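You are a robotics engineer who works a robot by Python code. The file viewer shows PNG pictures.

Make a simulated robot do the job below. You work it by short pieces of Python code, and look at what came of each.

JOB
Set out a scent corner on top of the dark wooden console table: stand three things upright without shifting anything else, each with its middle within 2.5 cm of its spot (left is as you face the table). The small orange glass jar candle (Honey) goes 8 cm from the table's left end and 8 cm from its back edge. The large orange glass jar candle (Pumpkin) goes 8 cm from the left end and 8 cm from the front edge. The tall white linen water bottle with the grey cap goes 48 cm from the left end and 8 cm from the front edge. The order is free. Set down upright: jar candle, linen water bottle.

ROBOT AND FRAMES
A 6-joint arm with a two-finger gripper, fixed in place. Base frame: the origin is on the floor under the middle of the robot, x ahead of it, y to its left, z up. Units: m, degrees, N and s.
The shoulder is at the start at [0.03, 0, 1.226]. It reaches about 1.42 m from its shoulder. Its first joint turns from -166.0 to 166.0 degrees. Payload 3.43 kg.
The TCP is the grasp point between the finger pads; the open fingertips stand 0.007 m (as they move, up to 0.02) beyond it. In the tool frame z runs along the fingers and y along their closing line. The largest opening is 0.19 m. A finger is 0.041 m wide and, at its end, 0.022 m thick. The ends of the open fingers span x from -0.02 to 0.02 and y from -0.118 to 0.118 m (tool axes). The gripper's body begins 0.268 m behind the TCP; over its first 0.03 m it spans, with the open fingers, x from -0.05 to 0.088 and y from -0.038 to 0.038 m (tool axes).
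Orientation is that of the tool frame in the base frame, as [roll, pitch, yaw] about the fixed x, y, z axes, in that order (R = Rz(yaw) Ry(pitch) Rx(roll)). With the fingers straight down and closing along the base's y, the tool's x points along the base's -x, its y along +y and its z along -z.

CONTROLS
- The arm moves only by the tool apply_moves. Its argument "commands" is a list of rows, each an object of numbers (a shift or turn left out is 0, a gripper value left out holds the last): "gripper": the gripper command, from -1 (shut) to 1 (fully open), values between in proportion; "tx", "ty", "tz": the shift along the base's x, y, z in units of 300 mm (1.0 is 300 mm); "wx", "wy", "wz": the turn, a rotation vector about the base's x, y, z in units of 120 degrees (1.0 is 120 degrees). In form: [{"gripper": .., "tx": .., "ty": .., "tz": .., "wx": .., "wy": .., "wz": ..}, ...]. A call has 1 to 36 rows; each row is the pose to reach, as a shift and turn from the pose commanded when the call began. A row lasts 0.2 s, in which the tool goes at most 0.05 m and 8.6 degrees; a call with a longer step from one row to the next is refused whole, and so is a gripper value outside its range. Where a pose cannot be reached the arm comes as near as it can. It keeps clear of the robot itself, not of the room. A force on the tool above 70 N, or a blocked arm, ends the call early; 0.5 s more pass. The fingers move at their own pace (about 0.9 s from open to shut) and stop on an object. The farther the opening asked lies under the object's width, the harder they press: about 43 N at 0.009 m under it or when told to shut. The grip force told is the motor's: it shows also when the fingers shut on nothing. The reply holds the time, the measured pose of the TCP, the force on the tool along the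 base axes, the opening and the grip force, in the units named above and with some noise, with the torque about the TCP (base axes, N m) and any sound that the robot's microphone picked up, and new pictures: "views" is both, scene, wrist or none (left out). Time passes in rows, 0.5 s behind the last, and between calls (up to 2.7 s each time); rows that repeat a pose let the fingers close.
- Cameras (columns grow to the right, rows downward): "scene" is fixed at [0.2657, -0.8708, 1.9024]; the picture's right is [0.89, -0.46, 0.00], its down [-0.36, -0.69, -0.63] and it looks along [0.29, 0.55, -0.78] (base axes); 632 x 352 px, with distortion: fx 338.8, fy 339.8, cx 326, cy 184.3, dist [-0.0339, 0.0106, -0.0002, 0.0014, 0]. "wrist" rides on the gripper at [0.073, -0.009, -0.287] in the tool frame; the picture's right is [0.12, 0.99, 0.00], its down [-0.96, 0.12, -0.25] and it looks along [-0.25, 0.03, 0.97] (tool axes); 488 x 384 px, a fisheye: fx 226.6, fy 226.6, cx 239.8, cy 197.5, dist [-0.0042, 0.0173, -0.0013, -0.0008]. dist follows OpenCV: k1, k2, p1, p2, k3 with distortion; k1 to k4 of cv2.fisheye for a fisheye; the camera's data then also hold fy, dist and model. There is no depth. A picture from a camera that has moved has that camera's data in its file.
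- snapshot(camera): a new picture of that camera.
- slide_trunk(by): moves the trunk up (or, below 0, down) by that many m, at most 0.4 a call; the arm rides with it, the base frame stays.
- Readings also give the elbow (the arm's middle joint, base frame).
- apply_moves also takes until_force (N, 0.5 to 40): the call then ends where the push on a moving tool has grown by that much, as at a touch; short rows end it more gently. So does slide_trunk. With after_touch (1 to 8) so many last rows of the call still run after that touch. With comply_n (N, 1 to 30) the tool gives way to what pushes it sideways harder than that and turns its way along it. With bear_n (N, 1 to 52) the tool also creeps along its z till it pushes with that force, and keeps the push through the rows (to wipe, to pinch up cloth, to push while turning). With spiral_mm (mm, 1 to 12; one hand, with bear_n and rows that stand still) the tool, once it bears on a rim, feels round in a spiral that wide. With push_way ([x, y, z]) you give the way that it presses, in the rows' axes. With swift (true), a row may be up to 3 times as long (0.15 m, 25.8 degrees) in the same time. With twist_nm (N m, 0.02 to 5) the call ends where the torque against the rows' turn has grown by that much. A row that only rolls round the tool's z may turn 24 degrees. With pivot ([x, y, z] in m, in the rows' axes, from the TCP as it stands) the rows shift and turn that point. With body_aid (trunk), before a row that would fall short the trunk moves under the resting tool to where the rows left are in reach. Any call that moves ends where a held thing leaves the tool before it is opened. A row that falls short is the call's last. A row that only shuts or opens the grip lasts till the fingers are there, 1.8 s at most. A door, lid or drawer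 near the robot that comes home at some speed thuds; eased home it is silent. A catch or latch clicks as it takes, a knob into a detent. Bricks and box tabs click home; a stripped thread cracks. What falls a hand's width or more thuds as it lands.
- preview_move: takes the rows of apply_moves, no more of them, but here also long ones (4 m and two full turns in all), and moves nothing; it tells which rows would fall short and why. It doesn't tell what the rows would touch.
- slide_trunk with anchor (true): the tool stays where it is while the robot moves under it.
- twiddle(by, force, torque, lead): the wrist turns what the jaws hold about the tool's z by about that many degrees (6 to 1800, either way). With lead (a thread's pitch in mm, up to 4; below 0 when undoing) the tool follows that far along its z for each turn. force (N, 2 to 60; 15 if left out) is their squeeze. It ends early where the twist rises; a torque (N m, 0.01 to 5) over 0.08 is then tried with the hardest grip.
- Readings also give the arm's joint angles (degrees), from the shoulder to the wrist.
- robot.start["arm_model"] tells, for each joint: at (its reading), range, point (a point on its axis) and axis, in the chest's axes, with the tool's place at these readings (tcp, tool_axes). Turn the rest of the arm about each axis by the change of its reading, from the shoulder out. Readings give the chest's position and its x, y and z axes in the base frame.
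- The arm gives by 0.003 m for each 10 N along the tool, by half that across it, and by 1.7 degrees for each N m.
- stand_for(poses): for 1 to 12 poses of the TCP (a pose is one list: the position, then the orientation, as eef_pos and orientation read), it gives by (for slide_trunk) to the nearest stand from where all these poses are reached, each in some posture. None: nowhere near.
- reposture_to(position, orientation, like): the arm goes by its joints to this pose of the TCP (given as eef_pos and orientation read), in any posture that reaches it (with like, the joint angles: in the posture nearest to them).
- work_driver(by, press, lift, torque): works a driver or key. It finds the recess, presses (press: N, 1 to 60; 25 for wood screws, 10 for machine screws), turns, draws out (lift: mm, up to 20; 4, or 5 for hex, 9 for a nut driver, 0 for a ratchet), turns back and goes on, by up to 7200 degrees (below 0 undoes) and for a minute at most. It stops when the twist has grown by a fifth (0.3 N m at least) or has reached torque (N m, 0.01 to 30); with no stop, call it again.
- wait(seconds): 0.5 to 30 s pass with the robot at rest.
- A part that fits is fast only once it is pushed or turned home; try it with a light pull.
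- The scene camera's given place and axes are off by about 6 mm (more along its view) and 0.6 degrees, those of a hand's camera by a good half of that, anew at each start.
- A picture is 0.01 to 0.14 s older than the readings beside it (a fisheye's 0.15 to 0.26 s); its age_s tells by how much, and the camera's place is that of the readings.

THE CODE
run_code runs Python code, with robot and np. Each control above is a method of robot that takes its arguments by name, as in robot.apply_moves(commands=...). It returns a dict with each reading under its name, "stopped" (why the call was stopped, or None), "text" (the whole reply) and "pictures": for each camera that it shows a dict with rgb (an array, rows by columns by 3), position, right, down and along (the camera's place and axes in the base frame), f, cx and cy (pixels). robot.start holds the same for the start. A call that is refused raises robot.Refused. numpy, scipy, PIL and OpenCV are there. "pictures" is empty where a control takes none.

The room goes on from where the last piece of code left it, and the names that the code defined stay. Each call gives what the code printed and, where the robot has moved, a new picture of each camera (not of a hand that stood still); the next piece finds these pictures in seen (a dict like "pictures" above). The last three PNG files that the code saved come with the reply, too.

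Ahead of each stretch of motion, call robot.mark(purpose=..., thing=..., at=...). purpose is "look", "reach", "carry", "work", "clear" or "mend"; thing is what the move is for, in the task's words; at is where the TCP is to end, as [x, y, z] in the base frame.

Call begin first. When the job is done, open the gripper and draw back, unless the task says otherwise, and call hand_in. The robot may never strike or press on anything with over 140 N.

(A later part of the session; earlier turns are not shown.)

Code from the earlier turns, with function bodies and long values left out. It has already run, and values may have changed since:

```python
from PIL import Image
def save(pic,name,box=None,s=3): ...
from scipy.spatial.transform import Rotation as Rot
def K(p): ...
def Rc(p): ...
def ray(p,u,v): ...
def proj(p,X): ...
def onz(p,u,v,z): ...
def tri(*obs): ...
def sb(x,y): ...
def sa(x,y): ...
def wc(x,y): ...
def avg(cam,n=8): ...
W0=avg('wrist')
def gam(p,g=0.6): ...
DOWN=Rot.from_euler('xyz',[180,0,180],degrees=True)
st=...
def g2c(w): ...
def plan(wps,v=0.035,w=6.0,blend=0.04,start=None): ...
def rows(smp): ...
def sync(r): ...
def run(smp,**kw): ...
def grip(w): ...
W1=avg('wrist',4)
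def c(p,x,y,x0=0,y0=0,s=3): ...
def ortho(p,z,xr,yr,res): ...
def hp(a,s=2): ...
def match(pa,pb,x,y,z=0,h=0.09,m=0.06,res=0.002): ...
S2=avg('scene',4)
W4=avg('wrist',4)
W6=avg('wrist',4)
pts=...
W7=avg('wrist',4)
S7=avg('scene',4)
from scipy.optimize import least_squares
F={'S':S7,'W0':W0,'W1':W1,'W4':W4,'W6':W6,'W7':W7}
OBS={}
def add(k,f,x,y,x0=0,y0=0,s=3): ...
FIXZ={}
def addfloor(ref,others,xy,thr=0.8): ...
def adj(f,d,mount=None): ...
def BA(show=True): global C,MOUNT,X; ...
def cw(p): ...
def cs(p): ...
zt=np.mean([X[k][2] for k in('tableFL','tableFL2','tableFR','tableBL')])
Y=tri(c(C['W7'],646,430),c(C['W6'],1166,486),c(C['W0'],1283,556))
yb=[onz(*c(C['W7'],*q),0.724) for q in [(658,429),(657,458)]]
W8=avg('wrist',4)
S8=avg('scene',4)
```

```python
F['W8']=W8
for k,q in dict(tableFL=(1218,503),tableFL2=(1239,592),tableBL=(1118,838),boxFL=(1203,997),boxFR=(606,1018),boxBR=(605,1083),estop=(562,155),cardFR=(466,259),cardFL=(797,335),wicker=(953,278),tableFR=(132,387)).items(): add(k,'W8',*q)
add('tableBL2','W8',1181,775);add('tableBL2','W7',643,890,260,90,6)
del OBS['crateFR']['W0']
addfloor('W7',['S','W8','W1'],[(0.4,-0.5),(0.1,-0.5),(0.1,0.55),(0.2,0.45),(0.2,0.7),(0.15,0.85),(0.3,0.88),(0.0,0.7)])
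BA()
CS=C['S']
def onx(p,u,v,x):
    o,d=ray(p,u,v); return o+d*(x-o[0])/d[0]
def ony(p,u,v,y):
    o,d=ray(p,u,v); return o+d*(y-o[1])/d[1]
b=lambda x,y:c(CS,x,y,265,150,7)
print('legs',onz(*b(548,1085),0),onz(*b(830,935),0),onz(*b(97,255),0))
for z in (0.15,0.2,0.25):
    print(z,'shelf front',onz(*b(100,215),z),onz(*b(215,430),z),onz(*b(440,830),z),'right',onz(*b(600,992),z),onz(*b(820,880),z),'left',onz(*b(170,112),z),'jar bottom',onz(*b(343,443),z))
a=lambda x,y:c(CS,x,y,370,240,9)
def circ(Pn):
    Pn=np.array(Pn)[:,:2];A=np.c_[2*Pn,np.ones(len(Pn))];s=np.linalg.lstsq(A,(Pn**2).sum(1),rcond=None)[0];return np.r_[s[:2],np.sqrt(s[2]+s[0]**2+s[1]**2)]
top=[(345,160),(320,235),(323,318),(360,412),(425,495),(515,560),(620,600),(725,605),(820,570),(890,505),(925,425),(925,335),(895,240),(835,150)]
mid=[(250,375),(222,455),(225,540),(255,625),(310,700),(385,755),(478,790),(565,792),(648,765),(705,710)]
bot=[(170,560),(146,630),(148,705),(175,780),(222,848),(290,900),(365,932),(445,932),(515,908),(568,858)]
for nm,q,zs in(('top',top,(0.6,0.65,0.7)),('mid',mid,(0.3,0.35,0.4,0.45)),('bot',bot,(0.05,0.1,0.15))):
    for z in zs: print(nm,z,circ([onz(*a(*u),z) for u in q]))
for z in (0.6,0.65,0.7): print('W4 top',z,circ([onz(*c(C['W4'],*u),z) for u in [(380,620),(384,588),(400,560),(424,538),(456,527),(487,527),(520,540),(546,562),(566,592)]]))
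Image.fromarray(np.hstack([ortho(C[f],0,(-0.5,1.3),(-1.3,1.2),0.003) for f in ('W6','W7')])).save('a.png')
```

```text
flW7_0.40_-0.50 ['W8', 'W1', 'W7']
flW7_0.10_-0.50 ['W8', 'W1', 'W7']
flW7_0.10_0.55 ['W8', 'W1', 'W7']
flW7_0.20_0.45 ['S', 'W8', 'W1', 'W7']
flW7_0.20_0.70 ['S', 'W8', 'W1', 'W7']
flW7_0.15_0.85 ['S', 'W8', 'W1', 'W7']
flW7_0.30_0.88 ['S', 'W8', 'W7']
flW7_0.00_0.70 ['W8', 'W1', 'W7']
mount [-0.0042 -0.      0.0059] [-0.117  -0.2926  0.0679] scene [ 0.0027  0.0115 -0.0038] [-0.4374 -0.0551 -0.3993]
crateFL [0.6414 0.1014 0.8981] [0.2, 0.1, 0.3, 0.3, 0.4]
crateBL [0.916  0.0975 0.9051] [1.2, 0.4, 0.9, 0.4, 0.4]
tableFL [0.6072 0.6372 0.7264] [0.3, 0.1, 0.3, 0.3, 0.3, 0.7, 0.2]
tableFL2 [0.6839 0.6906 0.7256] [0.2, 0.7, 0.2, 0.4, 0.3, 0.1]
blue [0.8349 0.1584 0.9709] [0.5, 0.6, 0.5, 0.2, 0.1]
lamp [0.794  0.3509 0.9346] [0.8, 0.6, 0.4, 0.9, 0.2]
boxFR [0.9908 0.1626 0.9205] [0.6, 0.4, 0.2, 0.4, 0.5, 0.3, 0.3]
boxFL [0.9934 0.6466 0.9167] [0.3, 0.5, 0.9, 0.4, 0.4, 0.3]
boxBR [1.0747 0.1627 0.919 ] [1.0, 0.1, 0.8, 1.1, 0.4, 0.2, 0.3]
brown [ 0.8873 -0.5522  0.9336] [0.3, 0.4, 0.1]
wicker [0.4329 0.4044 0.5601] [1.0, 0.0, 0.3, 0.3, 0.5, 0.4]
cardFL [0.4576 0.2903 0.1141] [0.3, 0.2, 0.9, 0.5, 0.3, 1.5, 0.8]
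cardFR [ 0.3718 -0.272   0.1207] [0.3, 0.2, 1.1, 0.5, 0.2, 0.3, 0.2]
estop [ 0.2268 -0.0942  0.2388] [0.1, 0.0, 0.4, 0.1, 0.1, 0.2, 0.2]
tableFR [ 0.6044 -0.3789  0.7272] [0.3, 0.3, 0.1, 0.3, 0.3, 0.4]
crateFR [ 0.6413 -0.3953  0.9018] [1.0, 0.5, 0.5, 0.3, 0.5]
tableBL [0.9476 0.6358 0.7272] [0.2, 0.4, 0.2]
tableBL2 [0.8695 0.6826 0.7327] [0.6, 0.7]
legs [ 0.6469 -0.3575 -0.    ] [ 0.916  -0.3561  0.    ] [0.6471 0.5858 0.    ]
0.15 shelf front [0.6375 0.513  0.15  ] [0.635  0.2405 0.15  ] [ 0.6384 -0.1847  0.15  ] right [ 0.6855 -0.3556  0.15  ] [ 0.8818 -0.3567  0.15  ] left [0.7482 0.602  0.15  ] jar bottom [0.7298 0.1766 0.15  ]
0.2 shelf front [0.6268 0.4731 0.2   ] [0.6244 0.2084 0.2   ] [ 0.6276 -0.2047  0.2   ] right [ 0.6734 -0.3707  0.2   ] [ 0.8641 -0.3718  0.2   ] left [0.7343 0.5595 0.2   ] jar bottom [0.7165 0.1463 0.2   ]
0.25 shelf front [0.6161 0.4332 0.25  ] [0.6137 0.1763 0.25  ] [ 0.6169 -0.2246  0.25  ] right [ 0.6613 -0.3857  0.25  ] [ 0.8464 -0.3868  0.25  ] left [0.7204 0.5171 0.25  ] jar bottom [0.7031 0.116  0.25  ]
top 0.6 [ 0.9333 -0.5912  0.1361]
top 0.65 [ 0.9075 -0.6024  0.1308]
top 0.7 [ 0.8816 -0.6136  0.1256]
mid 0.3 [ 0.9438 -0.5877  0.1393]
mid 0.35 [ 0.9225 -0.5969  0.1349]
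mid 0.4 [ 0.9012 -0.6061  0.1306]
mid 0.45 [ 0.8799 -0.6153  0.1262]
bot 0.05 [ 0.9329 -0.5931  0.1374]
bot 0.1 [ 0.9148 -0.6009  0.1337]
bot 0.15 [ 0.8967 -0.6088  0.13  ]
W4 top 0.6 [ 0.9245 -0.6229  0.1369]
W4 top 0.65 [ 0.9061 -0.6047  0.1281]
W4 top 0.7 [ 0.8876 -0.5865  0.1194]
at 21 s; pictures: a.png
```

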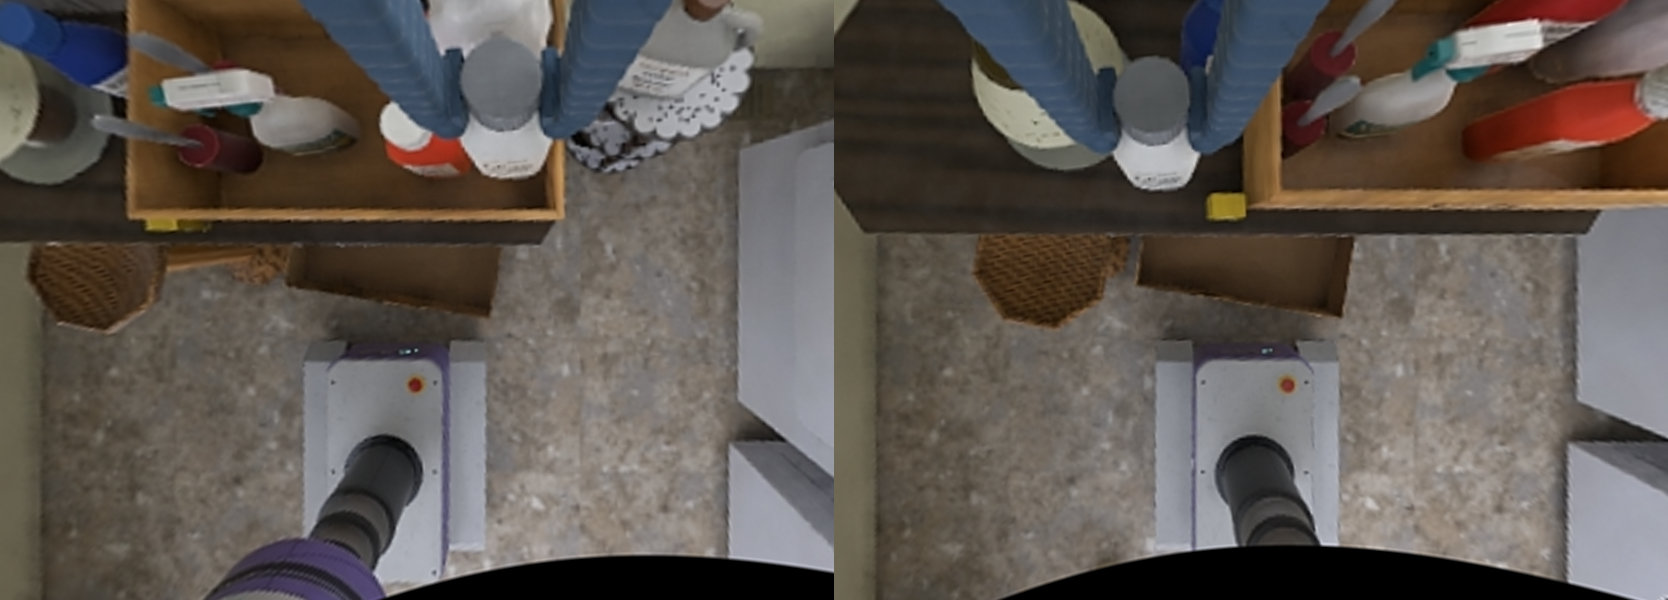

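```python
AM=robot.start['arm_model'];JI=[0,1,3,4,5,6]
PT=np.array(AM['point']);AX=np.array(AM['axis']);AT=np.array(AM['at']);RG=np.array(AM['range'])
def fk(q,zc=1.2246):
    """q: 7 readings; returns joint points, axes, tcp, R"""
    R=np.eye(3);t=np.array([0.0011,0,zc]);pts=[];axs=[]
    for i in range(7):
        pts.append(R@PT[i]+t);axs.append(R@AX[i])
        if i==2: continue
        Ri=Rot.from_rotvec(AX[i]/np.linalg.norm(AX[i])*np.radians(q[i]-AT[i])).as_matrix()
        t=t+R@(PT[i]-Ri@PT[i]);R=R@Ri
    return np.array(pts),np.array(axs),R@np.array(AM['tcp'])+t,R@np.array(AM['tool_axes']).T
def ik(p,R,q0,zc=1.2246):
    def f(v):
        q=np.zeros(7);q[JI]=v;_,_,t,M=fk(q,zc)
        return np.r_[t-p,0.3*(Rot.from_matrix(M)*R.inv()).as_rotvec()]
    s=least_squares(f,np.array(q0,float)[JI],method='lm');q=np.zeros(7);q[JI]=s.x;return q,np.linalg.norm(s.fun)
def TR(yaw,pitch,roll=0):
    """tool z heads along yaw, pitch below level; camera under the hand for roll 0, above it for roll 180"""
    return Rot.from_euler('z',yaw,degrees=True)*Rot.from_euler('y',pitch-90,degrees=True)*DOWN*Rot.from_euler('z',roll,degrees=True)
from PIL import ImageDraw
def over(p,q,box,s,name):
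    im=Image.fromarray(gam(p,0.7)).crop(box);im=im.resize((im.width*s,im.height*s),Image.BICUBIC);d=ImageDraw.Draw(im)
    pts_,ax,t,M=fk(q)
    def ball(X_,r_,col):
        v=X_-CS['position'];v/=np.linalg.norm(v);e1=np.cross(v,[0,0,1]);e1/=np.linalg.norm(e1);e2=np.cross(v,e1)
        th=np.linspace(0,2*np.pi,30);uv=(proj(CS,X_+r_*(np.outer(np.cos(th),e1)+np.outer(np.sin(th),e2)))+.5-box[:2])*s
        d.line([tuple(u) for u in uv],fill=col)
    for k in (0,0.1,0.2,0.3,0.4): ball(pts_[5]-ax[4]*k,0.05,'red')
    ball(pts_[3],0.06,'yellow');ball(pts_[1],0.08,'yellow')
    for k in (0,0.27,0.33): ball(t-M[:,2]*k,0.04,'cyan')
    im.save(name)
over(S2,[25.9,38.6,0.0,91.4,0.2,49.9,-26.1],(60,0,440,230),4,'a.png')
over(S8,[-17.9,36.0,0.0,103.3,-0.2,40.7,18.1],(60,0,440,230),4,'b.png')
print(fk([-17.9,36.0,0.0,103.3,-0.2,40.7,18.1])[2])
for yaw in (5,17):
  for pit in (30,40,50):
    for zc in (1.2246,1.17,1.12,1.06):
        q,e=ik(np.array([0.75,0.22,0.2]),TR(yaw,pit),[-17,110,0,80,0,-50,0],zc);pp,ax,_,_=fk(q,zc)
        print(yaw,pit,zc,q.round(0),round(e,4),'elbow',pp[3].round(3),'fore',(pp[5]-0.35*ax[4]).round(3),'wrist',pp[5].round(3))
```

```text
[0.6834 0.2101 0.9496]
5 30 1.2246 [-28. 128.   0.  60.  21. -67.   3.] 0.0 elbow [0.404 0.195 0.84 ] fore [0.434 0.211 0.754] wrist [0.392 0.189 0.408]
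5 30 1.17 [-28. 121.   0.  72.  20. -72.   5.] 0.0 elbow [0.441 0.214 0.836] fore [0.463 0.226 0.748] wrist [0.392 0.189 0.408]
5 30 1.12 [-28. 116.   0.  81.  20. -76.   7.] 0.0 elbow [0.467 0.228 0.832] fore [0.484 0.237 0.742] wrist [0.392 0.189 0.408]
5 30 1.06 [-28. 110.   0.  91.  20. -80.   8.] 0.0 elbow [0.492 0.241 0.825] fore [0.503 0.247 0.734] wrist [0.392 0.189 0.408]
5 40 1.2246 [-26. 120.   0.  68.  18. -58.   4.] 0.0 elbow [0.453 0.202 0.899] fore [0.482 0.216 0.813] wrist [0.433 0.192 0.467]
5 40 1.17 [-26. 114.   0.  79.  18. -62.   5.] 0.0 elbow [0.482 0.216 0.896] fore [0.505 0.227 0.808] wrist [0.433 0.192 0.467]
5 40 1.12 [-26. 109.   0.  87.  17. -65.   6.] 0.0 elbow [0.503 0.226 0.892] fore [0.522 0.235 0.803] wrist [0.433 0.192 0.467]
5 40 1.06 [-26. 103.   0.  96.  17. -68.   7.] 0.0 elbow [0.522 0.235 0.888] fore [0.537 0.242 0.798] wrist [0.433 0.192 0.467]
5 50 1.2246 [-23. 114.   0.  72.  16. -46.   3.] 0.0 elbow [0.49  0.199 0.95 ] fore [0.522 0.213 0.865] wrist [0.484 0.197 0.518]
5 50 1.17 [-23. 108.   0.  82.  15. -50.   4.] 0.0 elbow [0.513 0.21  0.949] fore [0.541 0.222 0.862] wrist [0.484 0.197 0.518]
5 50 1.12 [-23. 103.   0.  89.  15. -52.   5.] 0.0 elbow [0.53  0.217 0.947] fore [0.554 0.227 0.86 ] wrist [0.484 0.197 0.518]
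5 50 1.06 [-23.  97.   0.  97.  15. -54.   6.] 0.0 elbow [0.544 0.223 0.945] fore [0.565 0.232 0.857] wrist [0.484 0.197 0.518]
17 30 1.2246 [-17. 128.   0.  62.   0. -70.   0.] 0.0 elbow [0.433 0.123 0.839] fore [0.462 0.132 0.753] wrist [0.406 0.115 0.408]
17 30 1.17 [-17. 122.   0.  73.   0. -75.   0.] 0.0 elbow [0.472 0.135 0.834] fore [0.493 0.142 0.745] wrist [0.406 0.115 0.408]
17 30 1.12 [-17. 116.   0.  83.   0. -79.   0.] 0.0 elbow [0.5   0.144 0.829] fore [0.516 0.148 0.738] wrist [0.406 0.115 0.408]
17 30 1.06 [-17. 110.   0.  93.   0. -83.   0.] 0.0 elbow [0.526 0.152 0.821] fore [0.536 0.155 0.73 ] wrist [0.406 0.115 0.408]
17 40 1.2246 [-17. 121.   0.  70.  -0. -60.   0.] 0.0 elbow [0.478 0.137 0.898] fore [0.506 0.146 0.811] wrist [0.446 0.127 0.467]
17 40 1.17 [-17. 115.   0.  80.  -0. -65.   0.] 0.0 elbow [0.508 0.146 0.894] fore [0.531 0.153 0.805] wrist [0.446 0.127 0.467]
17 40 1.12 [-17. 109.   0.  88.  -0. -68.   0.] 0.0 elbow [0.53  0.153 0.89 ] fore [0.548 0.158 0.8  ] wrist [0.446 0.127 0.467]
17 40 1.06 [-17. 103.   0.  97.  -0. -71.   0.] 0.0 elbow [0.55  0.159 0.885] fore [0.564 0.163 0.794] wrist [0.446 0.127 0.467]
17 50 1.2246 [-17. 114.   0.  74.  -0. -48.   0.] 0.0 elbow [0.509 0.147 0.95 ] fore [0.541 0.156 0.865] wrist [0.495 0.142 0.518]
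17 50 1.17 [-17. 108.   0.  83.  -0. -51.   0.] 0.0 elbow [0.534 0.154 0.948] fore [0.561 0.162 0.861] wrist [0.495 0.142 0.518]
17 50 1.12 [-17. 103.   0.  90.  -0. -54.   0.] 0.0 elbow [0.551 0.159 0.946] fore [0.574 0.166 0.858] wrist [0.495 0.142 0.518]
17 50 1.06 [-17.  97.   0.  98.  -0. -56.   0.] 0.0 elbow [0.565 0.164 0.944] fore [0.586 0.17  0.855] wrist [0.495 0.142 0.518]
at 21 s; pictures: a.png, b.png
```

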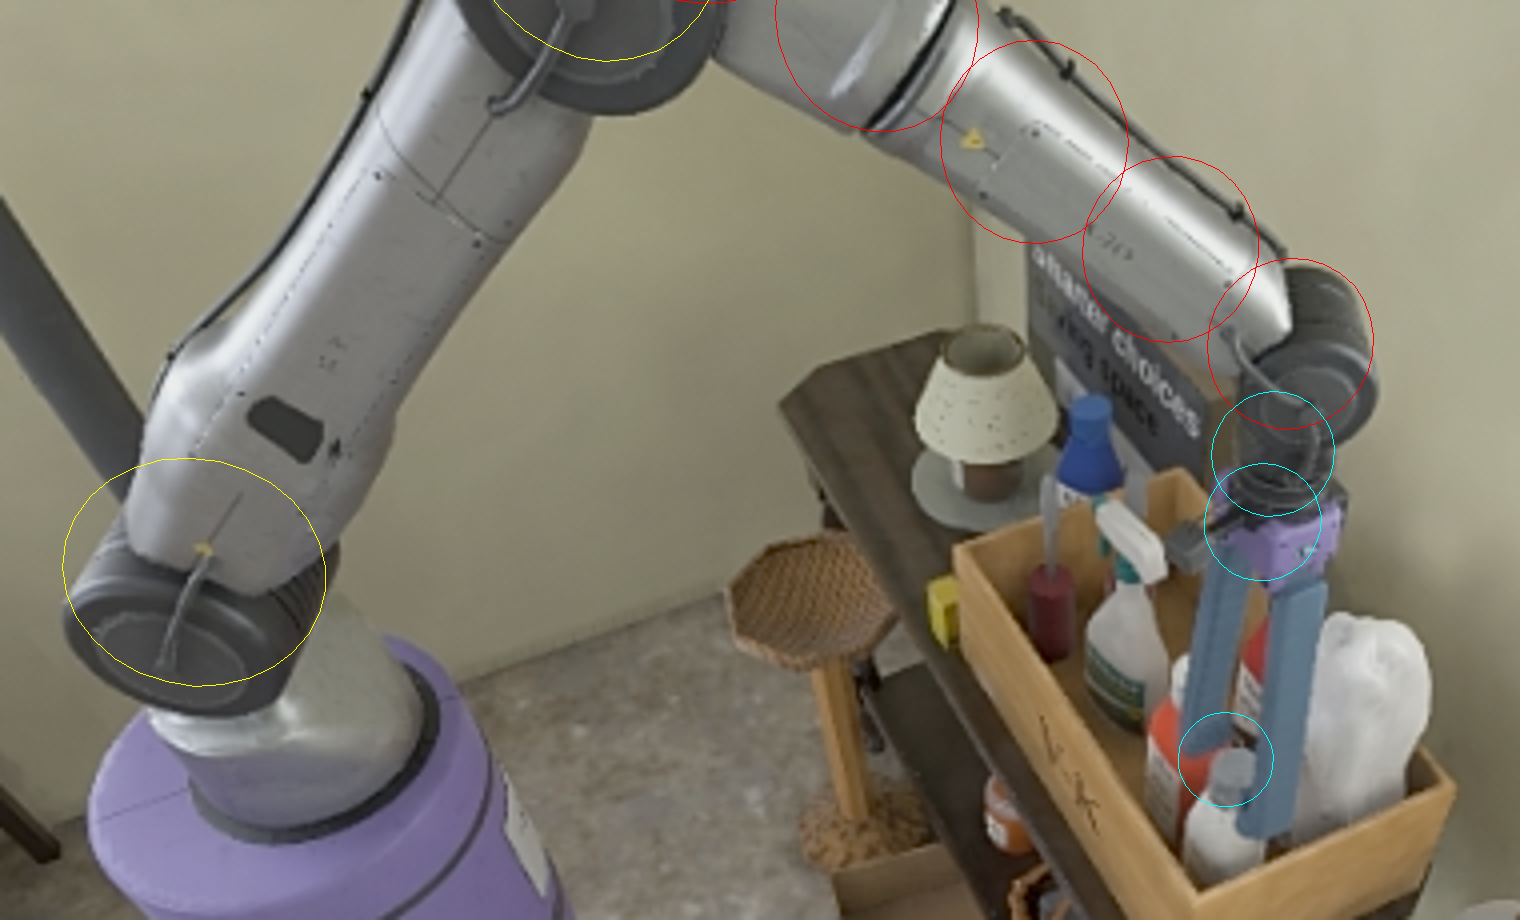

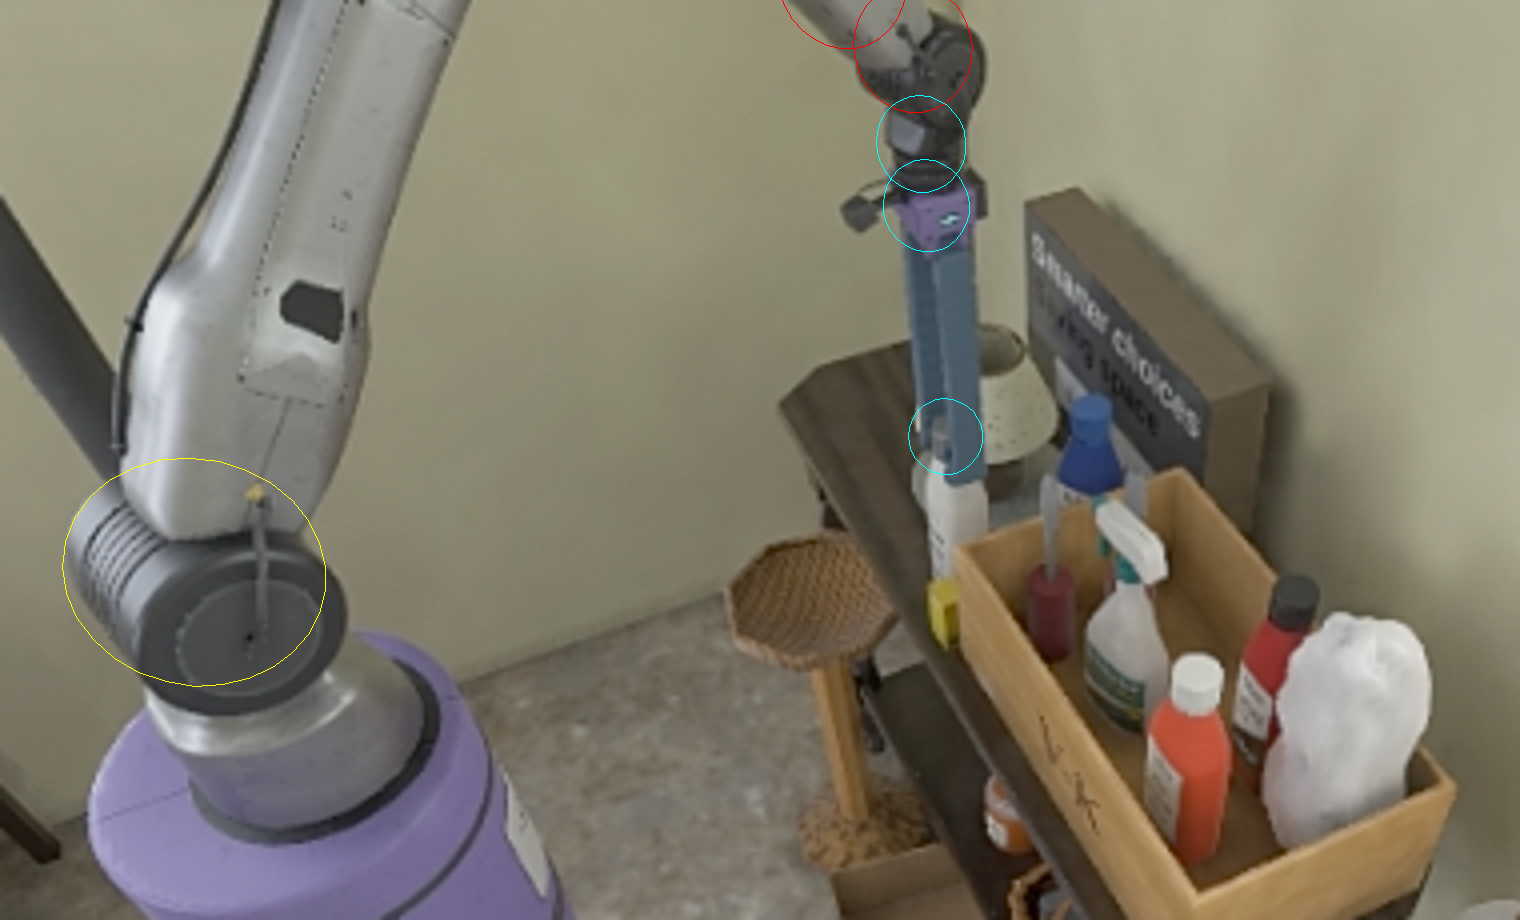

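```python
wk=circ([onz(*c(C['W8'],*u),0.56) for u in [(953,278),(1036,316),(1070,400),(868,315),(842,400)]]);print('wicker',wk)
print('basket',[onz(*b(*u),0.21).round(3) for u in [(395,462),(335,500),(350,620),(470,780),(540,760)]])
def box(x0,x1,y0,y1,z0,z1):
    lo=np.array([x0,y0,z0]);hi=np.array([x1,y1,z1])
    return lambda P_:np.linalg.norm(np.maximum(np.maximum(lo-P_,P_-hi),0),axis=1)
def cyl(x,y,r_,z0,z1):
    return lambda P_:np.hypot(np.maximum(np.hypot(P_[:,0]-x,P_[:,1]-y)-r_,0),np.maximum(np.maximum(z0-P_[:,2],P_[:,2]-z1),0))
OB=dict(top=box(.604,.947,-.43,.69,.69,.726),apron=box(.625,.93,-.38,.64,.62,.7),legR=cyl(.647,-.357,.027,0,.7),legL=cyl(.647,.61,.027,0,.7),legBR=cyl(.91,-.357,.027,0,.7),
 shelf=box(.635,.92,-.36,.61,0,.15),crate=box(.64,.916,-.396,.1,.72,.905),stuff=box(.68,.92,-.39,.1,.72,1.04),yellow=box(.62,.655,.1,.155,.72,.805),
 bottle=cyl(.684,.21,.04,.72,.92),cap=cyl(.684,.21,.022,.72,.965),lamp=cyl(.794,.351,.088,.72,.88),lamp2=cyl(.794,.351,.065,.72,.937),tv=box(.99,1.08,.16,.65,0,.92),
 wicker=cyl(wk[0],wk[1],wk[2],.47,.565),pole=cyl(wk[0],wk[1],.03,0,.5),card=box(.37,.64,-.3,.3,0,.12),basket=cyl(.77,-.02,.135,.1,.33),
 chest=cyl(.02,0,.175,.70,1.06),base=box(-.3,.3,-.22,.22,0,.25),tier3=cyl(.907,-.603,.133,.63,.652),tier2=cyl(.907,-.603,.133,.365,.386),jug=cyl(.89,-.56,.09,.65,.94),
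 washer=box(.1,.95,-1.7,-.95,0,.95),wall=box(1.09,2,-3,3,0,3),wallL=box(-2,2,1.07,2,0,3),sill=box(.98,1.2,-2,-.42,1.05,1.3))
def spheres(q,zc,g,held=None):
    pp,ax,t,M=fk(q,zc);S=[]
    for k in np.linspace(0.5,1,6): S.append(('upper',pp[1]+k*(pp[3]-pp[1]),0.07))
    for k in (-.035,.035): S.append(('elbow',pp[3]+k*ax[3],0.068));S.append(('wrist',pp[5]+k*.7*ax[5],0.05))
    for k in np.linspace(0,0.42,15): S.append(('fore',pp[5]-k*ax[4],0.048 if k<0.25 else 0.055))
    for k in (0.28,0.32,0.36): S.append(('body',t-k*M[:,2],0.052))
    S.append(('cam',t+M@[0.078,-0.009,-0.295],0.028))
    for s_ in(-1,1):
        for k in np.linspace(0,0.26,14):
            for xx in(-.01,.01): S.append(('finger',t+M@[xx,s_*((g/2+0.011)*(1-k/0.28)+0.026*k/0.28),-k+0.006],0.012))
    if held: S.append(('held',t+held[0],held[1]))
    return [s[0] for s in S],np.array([s[1] for s in S]),np.array([s[2] for s in S])
def check(smp,zc=None,held=None,skip=(),q0=None,every=1):
    zc=zc or st['last']['chest position'][2];q=np.array(q0 if q0 is not None else st['last']['joint angles'])
    for i,(p,R,g) in enumerate(smp):
        q,e=ik(p,R,q,zc);n,Pn,rr=spheres(q,zc,max(g,held[2] if held else 0),held);D=[]
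        for k,f in OB.items():
            if k in skip: continue
            d=f(Pn)-rr;j=d.argmin();D.append((round(float(d[j]),3),k,n[j]))
        D.sort();lim=(q<RG[:,0]-1e-6)|(q>RG[:,1]+1e-6)
        if i%every==0 or i==len(smp)-1 or lim.any(): print(i,p.round(3),q[JI].round(0),'LIMIT' if lim.any() or e>1e-3 else '',D[:2])
    return q
s0=dict(st);s0['g']=0.075
path=plan([([0.62,0.21,0.975],DOWN,0.075),([0.49,0.15,0.93],TR(5,90),0.085),([0.47,0.13,0.56],TR(12,80),0.10),([0.62,0.19,0.33],TR(12,48),0.13)],v=0.042,w=6.5,blend=0.06,start=s0)
check(path)
print(robot.preview_move(commands=rows(path))['text'])
```

```text
wicker [0.5561 0.4291 0.125 ]
basket [array([0.745, 0.103, 0.21 ]), array([0.683, 0.092, 0.21 ]), array([ 0.644, -0.015,  0.21 ]), array([ 0.665, -0.183,  0.21 ]), array([ 0.721, -0.193,  0.21 ])]
0 [0.672 0.209 0.952] [-18.  35. 105.  -0.  40.  18.]  [(0.012, 'cap', 'finger'), (0.015, 'bottle', 'finger')]
1 [0.647 0.209 0.962] [-19.  33. 108.  -0.  39.  19.]  [(0.021, 'cap', 'finger'), (0.027, 'bottle', 'finger')]
2 [0.61  0.201 0.964] [-19.  30. 114.   0.  36.  18.]  [(0.04, 'bottle', 'finger'), (0.042, 'cap', 'finger')]
3 [0.573 0.188 0.959] [-19.  28. 120.   0.  33.  17.]  [(0.062, 'bottle', 'finger'), (0.07, 'crate', 'finger')]
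4 [0.538 0.172 0.946] [-19.  26. 125.   0.  28.  16.]  [(0.086, 'crate', 'finger'), (0.09, 'bottle', 'finger')]
5 [0.51  0.159 0.927] [-18.  26. 130.  -0.  23.  14.]  [(0.106, 'crate', 'finger'), (0.116, 'bottle', 'finger')]
6 [0.493 0.15  0.898] [-18.  28. 134.  -0.  17.  13.]  [(0.12, 'crate', 'finger'), (0.13, 'yellow', 'finger')]
7 [0.486 0.146 0.86 ] [-18.  32. 137.  -2.   9.  13.]  [(0.116, 'yellow', 'finger'), (0.126, 'crate', 'finger')]
8 [0.484 0.144 0.819] [-18.  36. 139. -14.   2.  25.]  [(0.108, 'yellow', 'finger'), (0.123, 'top', 'finger')]
9 [0.482 0.142 0.777] [-18.  42. 140.   5.  -6.   5.]  [(0.102, 'top', 'finger'), (0.109, 'yellow', 'finger')]
10 [0.48  0.14  0.736] [-18.  47. 141.   3. -13.   6.]  [(0.094, 'top', 'finger'), (0.11, 'yellow', 'finger')]
11 [0.477 0.137 0.694] [-18.  53. 141.   2. -20.   6.]  [(0.095, 'top', 'finger'), (0.115, 'yellow', 'finger')]
12 [0.475 0.135 0.653] [-18.  59. 141.   2. -27.   6.]  [(0.101, 'top', 'finger'), (0.117, 'apron', 'finger')]
13 [0.473 0.133 0.612] [-18.  64. 140.   2. -32.   5.]  [(0.109, 'top', 'finger'), (0.118, 'apron', 'finger')]
14 [0.477 0.134 0.572] [-18.  70. 138.   2. -38.   5.]  [(0.11, 'wicker', 'finger'), (0.115, 'top', 'finger')]
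15 [0.489 0.138 0.535] [-18.  75. 136.   2. -45.   4.]  [(0.101, 'wicker', 'finger'), (0.117, 'top', 'finger')]
16 [0.509 0.146 0.5  ] [-19.  80. 133.   3. -52.   5.]  [(0.086, 'wicker', 'finger'), (0.115, 'apron', 'finger')]
17 [0.531 0.154 0.466] [-19.  85. 129.   3. -58.   5.]  [(0.072, 'wicker', 'finger'), (0.114, 'apron', 'finger')]
18 [0.553 0.163 0.432] [-20.  91. 125.   4. -63.   5.]  [(0.067, 'wicker', 'finger'), (0.102, 'cap', 'fore')]
19 [0.576 0.172 0.398] [-21.  96. 120.   5. -68.   6.]  [(0.067, 'wicker', 'finger'), (0.079, 'cap', 'fore')]
20 [0.598 0.181 0.364] [-22. 101. 113.   6. -71.   6.]  [(0.059, 'basket', 'finger'), (0.063, 'cap', 'fore')]
21 [0.613 0.187 0.341] [-22. 104. 109.   7. -73.   6.]  [(0.043, 'basket', 'finger'), (0.056, 'cap', 'fore')]
22 [0.62 0.19 0.33] [-23. 106. 106.   7. -74.   6.]  [(0.038, 'basket', 'finger'), (0.052, 'chest', 'upper')]
would fall short: row 10 (row 10: the arm can't take that pose from this posture; short by 0.035 m and 1.0 degrees; another posture of the arm reaches the last pose; with body_aid the robot looks for a place from which the rows are in reach)
at 21 s; pictures: scene, wrist
```

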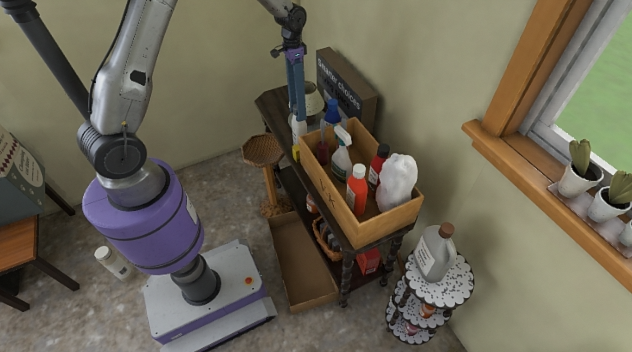

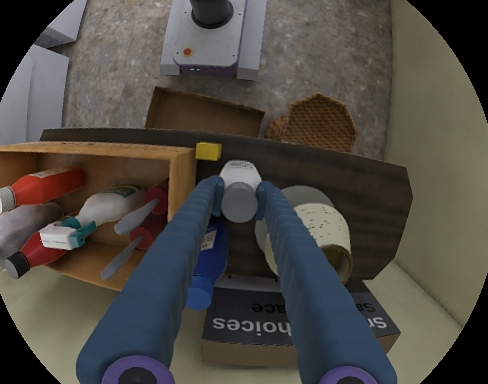

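```python
def rad(r_,az,z): return [0.03+r_*np.cos(np.radians(az)),r_*np.sin(np.radians(az)),z]
path=plan([([0.665,0.208,0.995],DOWN,0.075),(rad(0.49,17,0.97),TR(17,90),0.085),(rad(0.465,17,0.68),TR(17,90),0.095),(rad(0.465,17,0.55),TR(17,80),0.10),([0.615,0.19,0.33],TR(13,48),0.13)],v=0.042,w=6.5,blend=0.05,start=s0)
check(path,every=2)
print(robot.preview_move(commands=rows(path))['text'])
ext=plan([([0.75,0.22,0.19],TR(13,48),0.13)],start=dict(p=path[-1][0],R=path[-1][1],g=0.13))
print(len(path),robot.preview_move(commands=rows(path+ext))['text'])
```

```text
0 [0.68  0.209 0.959] [-18.  35. 104.  -0.  41.  18.]  [(0.014, 'cap', 'finger'), (0.022, 'bottle', 'finger')]
2 [0.635 0.196 0.988] [-18.  30. 110.   0.  41.  15.]  [(0.025, 'cap', 'finger'), (0.045, 'stuff', 'finger')]
4 [0.559 0.167 0.979] [-17.  25. 122.   0.  34.   7.]  [(0.081, 'crate', 'finger'), (0.088, 'bottle', 'finger')]
6 [0.502 0.145 0.947] [-17.  24. 131.   0.  25.   1.]  [(0.107, 'crate', 'finger'), (0.137, 'bottle', 'finger')]
8 [0.49  0.141 0.869] [-17.  31. 135.   0.  14.  -0.]  [(0.107, 'yellow', 'finger'), (0.112, 'crate', 'finger')]
10 [0.483 0.139 0.785] [-17.  41. 136.   0.   3.  -0.]  [(0.096, 'top', 'finger'), (0.099, 'yellow', 'finger')]
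12 [0.477 0.137 0.702] [-17.  51. 136.  -0.  -7.   0.]  [(0.089, 'top', 'finger'), (0.106, 'yellow', 'finger')]
14 [0.475 0.136 0.618] [-17.  62. 137.  -0. -23.   0.]  [(0.098, 'top', 'finger'), (0.111, 'apron', 'finger')]
16 [0.486 0.14  0.538] [-17.  74. 135.   0. -41.   0.]  [(0.102, 'wicker', 'finger'), (0.112, 'top', 'finger')]
18 [0.527 0.156 0.468] [-19.  85. 130.   2. -56.   2.]  [(0.072, 'wicker', 'finger'), (0.112, 'apron', 'finger')]
20 [0.571 0.173 0.399] [-20.  96. 120.   4. -67.   4.]  [(0.068, 'wicker', 'finger'), (0.079, 'cap', 'fore')]
22 [0.608 0.187 0.342] [-22. 104. 109.   6. -74.   5.]  [(0.046, 'basket', 'finger'), (0.054, 'cap', 'fore')]
23 [0.615 0.19  0.33 ] [-22. 106. 107.   6. -75.   5.]  [(0.041, 'basket', 'finger'), (0.051, 'chest', 'upper')]
every row is in reach
24 every row is in reach
at 21 s; pictures: scene, wrist
```

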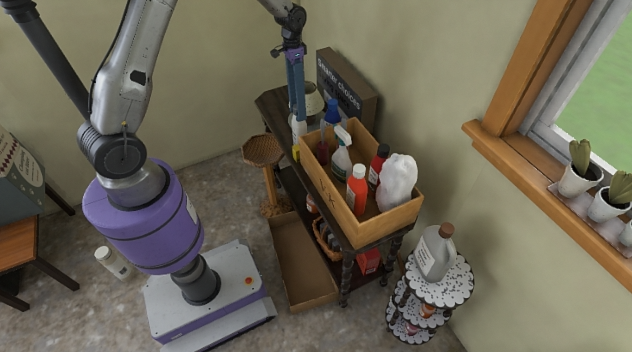

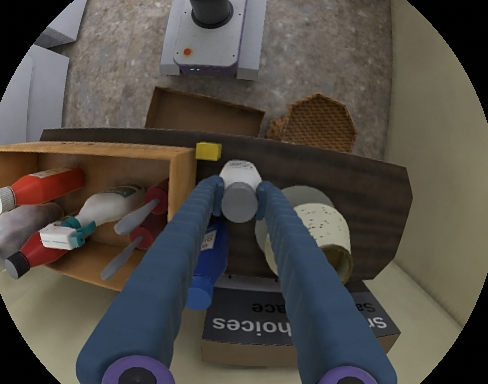

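```python
robot.mark(purpose='clear',thing='linen water bottle',at=[0.665,0.208,0.995])
p=st['p']+[0,0,-0.001]
r=run([(p,st['R'],0.0),(p,st['R'],0.075)])
assert r['gripper_width']>0.068
robot.mark(purpose='reach',thing='large orange jar candle (Pumpkin)',at=[0.75,0.22,0.2])
path=plan([([0.665,0.208,0.995],DOWN,0.075),(rad(0.49,17,0.97),TR(17,90),0.085),(rad(0.465,17,0.68),TR(17,90),0.095),(rad(0.465,17,0.55),TR(17,80),0.10),([0.55,0.165,0.43],TR(15,62),0.12)],v=0.042,w=6.5,blend=0.05)
t=robot.preview_move(commands=rows(path))['text'];print(t)
assert 'every row' in t
r=run(path)
W9=avg('wrist',6);S9=avg('scene',4)
save(gam(W9,0.6),'a.png',s=3)
save(gam(S9,0.7),'c.png',(150,40,420,320),4)
```

```text
time: 22.1
eef_pos: [0.684, 0.2112, 0.946]
orientation: [-179.9, 0.1, 180.0]
ft_force: [-0.3, -0.5, 0.2]
ft_torque: [-0.03, 0.04, 0.02]
gripper_width: 0.0745
gripper_force: 0.1
joint angles: [-17.9, 36.1, 0.0, 103.4, -0.2, 40.5, 18.1]
elbow: [0.381, 0.1137, 1.6599]
joints allow a turn about the tool's z of: [150.0, -190.0]
trunk travel left (down, up): [-0.203, 0.237]
chest position: [0.0012, 0.0003, 1.2246]
chest axes: [[1.0, 0.0, -0.0009], [0.0, 1.0, -0.0001], [0.0009, 0.0001, 1.0]]
stopped: None cmd [0.6849 0.2093 0.9453]
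every row is in reach
time: 27.4
eef_pos: [0.5474, 0.1658, 0.4299]
orientation: [179.9, 28.0, -164.9]
ft_force: [-1.0, 0.2, -0.4]
ft_torque: [0.04, -0.03, 0.02]
gripper_width: 0.1206
gripper_force: 0.1
joint angles: [-19.2, 91.0, 0.0, 125.5, 2.1, -64.5, 2.8]
elbow: [0.5696, 0.1868, 1.1701]
joints allow a turn about the tool's z of: [170.0, -170.0]
trunk travel left (down, up): [-0.203, 0.237]
chest position: [0.0012, 0.0002, 1.2246]
chest axes: [[1.0, 0.0, -0.0009], [0.0, 1.0, 0.0], [0.0009, 0.0, 1.0]]
stopped: None cmd [0.55  0.165 0.43 ]
at 27 s; pictures: scene, wrist, a.png, c.png
```

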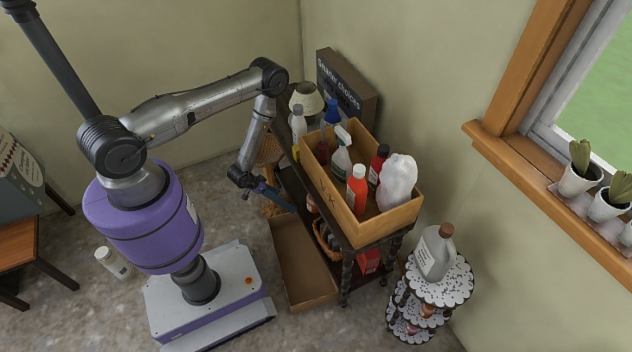

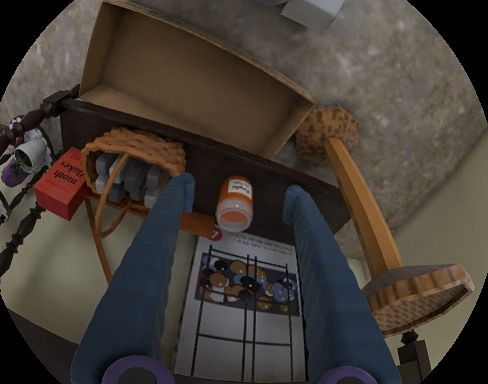

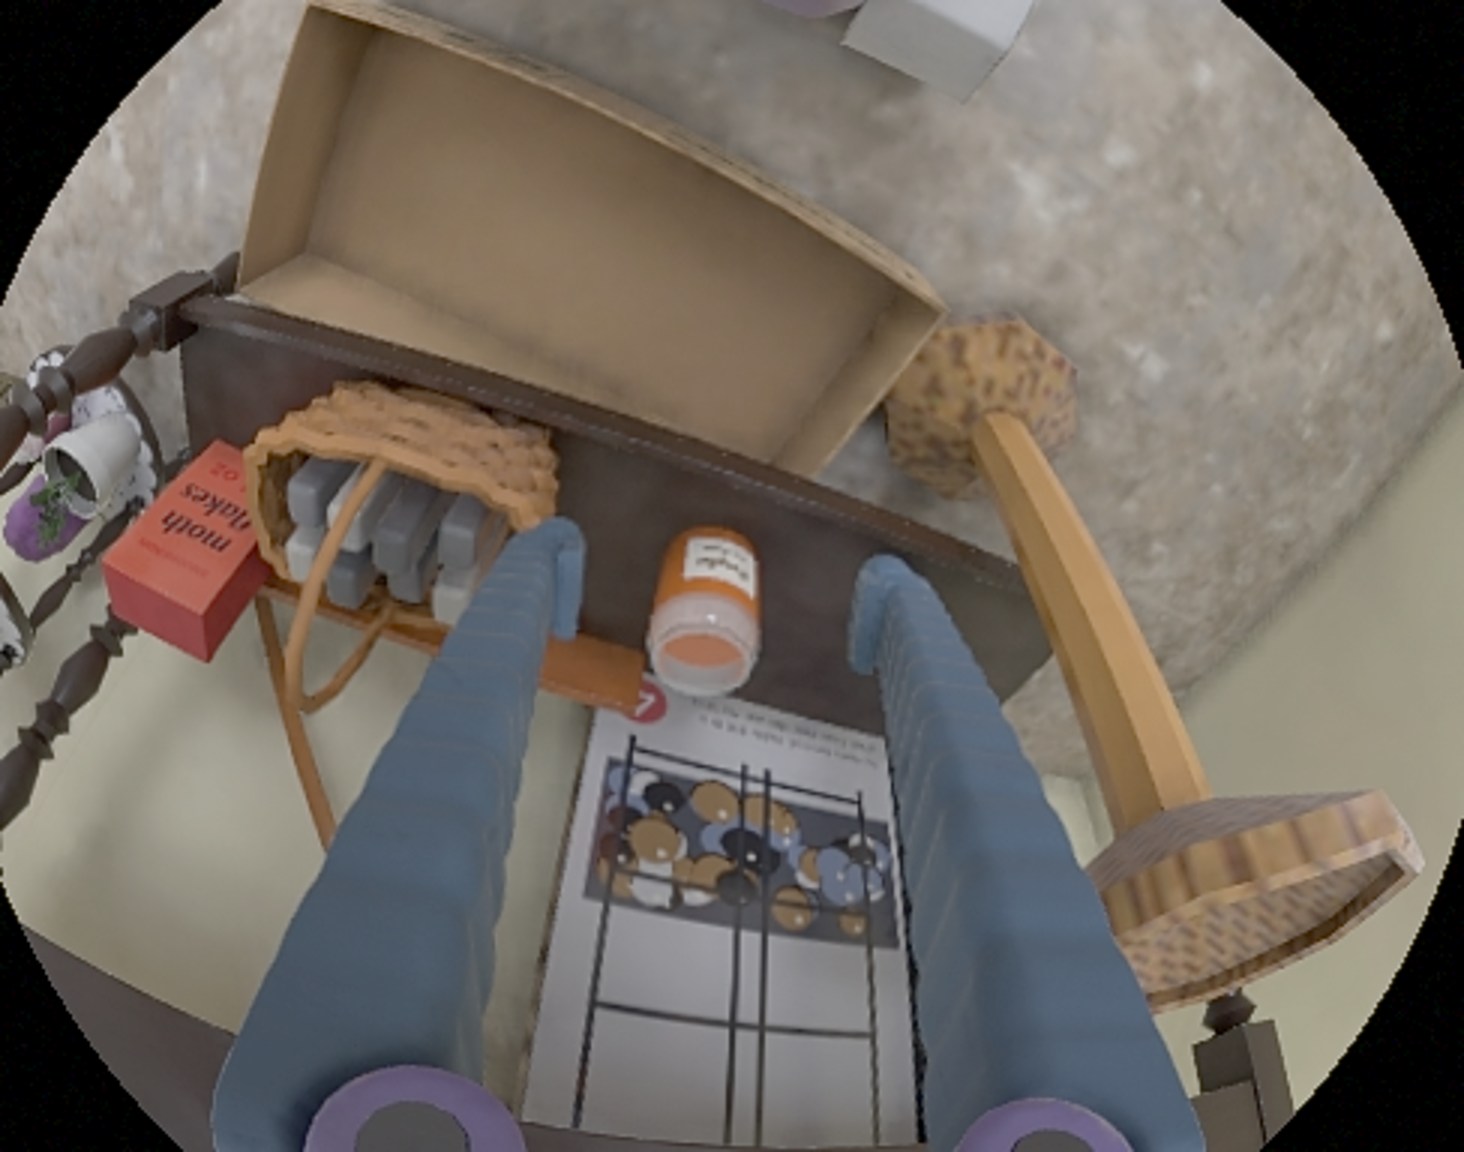

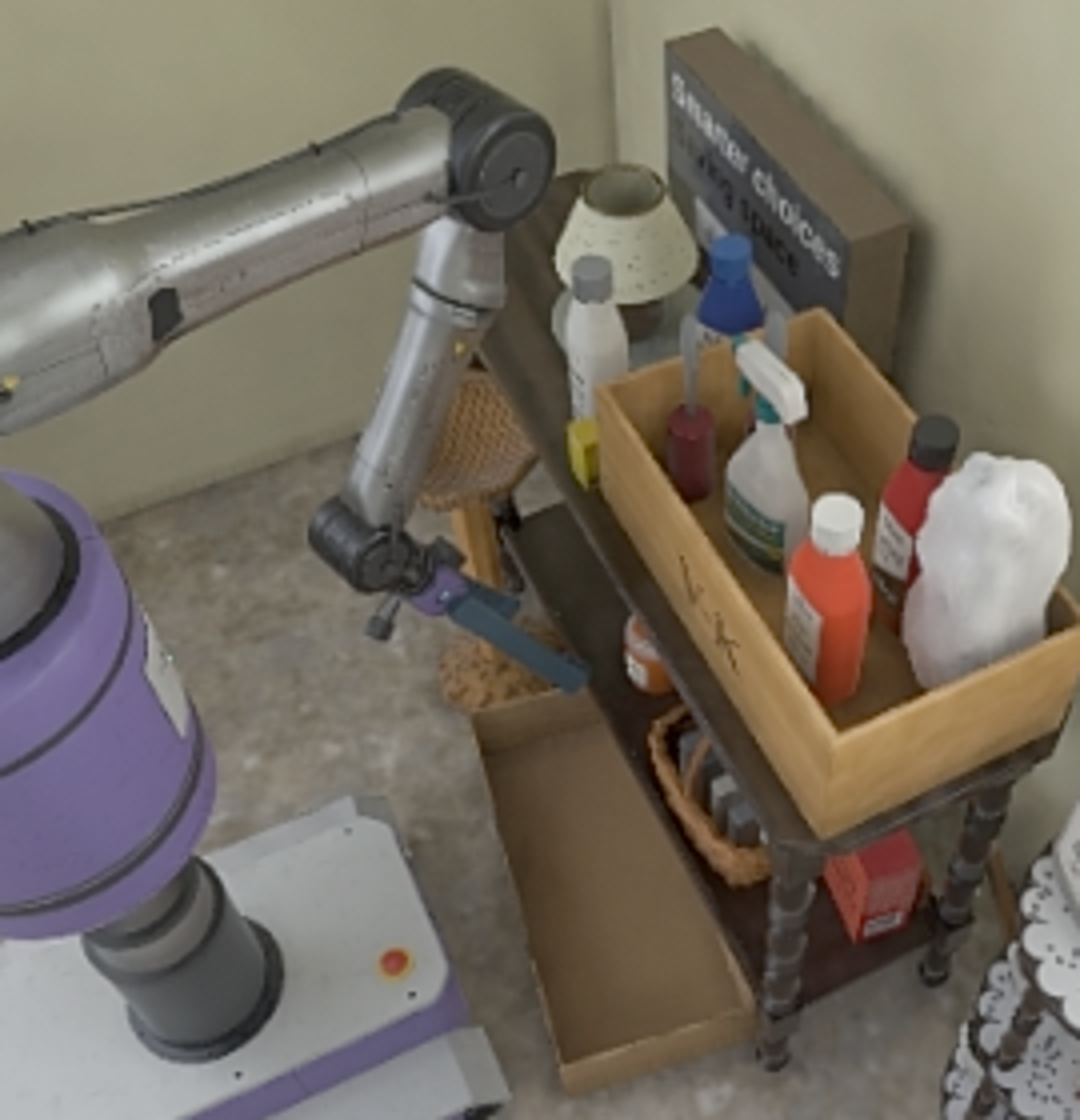

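```python
Image.fromarray(gam(W9,0.7)).crop((205,165,265,240)).resize((840,1050),Image.BICUBIC).save('a.png')
Image.fromarray(gam(W9,0.7)).crop((215,170,260,205)).rotate(180).resize((540,420),Image.LANCZOS).save('c.png')
save(gam(S9,0.6),'b.png',(295,185,330,222),24)
C9=cw(W9)
for z in (0.13,0.15,0.17,0.19):
    print(z,'front',onz(*c(C9,600,440),z),onz(*c(C9,900,546),z),'back',onz(*c(C9,800,712),z),'left',onz(*c(C9,1030,678),z),'right',onz(*c(C9,184,400),z),'jar front',onz(*c(C9,717,525),z))
print('bottle cap',onz(*c(CS,592,266,150,40,4),0.963))
```

```text
0.13 front [0.6838 0.0787 0.13  ] [0.6826 0.3776 0.13  ] back [0.954  0.3997 0.13  ] left [0.7877 0.6323 0.13  ] right [ 0.7829 -0.3843  0.13  ] jar front [0.731  0.2068 0.13  ]
0.15 front [0.6713 0.0796 0.15  ] [0.6702 0.3669 0.15  ] back [0.931  0.3881 0.15  ] left [0.7712 0.6117 0.15  ] right [ 0.7666 -0.3654  0.15  ] jar front [0.7167 0.2027 0.15  ]
0.17 front [0.6589 0.0805 0.17  ] [0.6578 0.3561 0.17  ] back [0.9081 0.3765 0.17  ] left [0.7547 0.591  0.17  ] right [ 0.7504 -0.3464  0.17  ] jar front [0.7024 0.1986 0.17  ]
0.19 front [0.6465 0.0814 0.19  ] [0.6455 0.3454 0.19  ] back [0.8851 0.3649 0.19  ] left [0.7383 0.5704 0.19  ] right [ 0.7341 -0.3275  0.19  ] jar front [0.6882 0.1945 0.19  ]
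bottle cap [0.691  0.2072 0.963 ]
at 27 s; pictures: a.png, c.png, b.png
```

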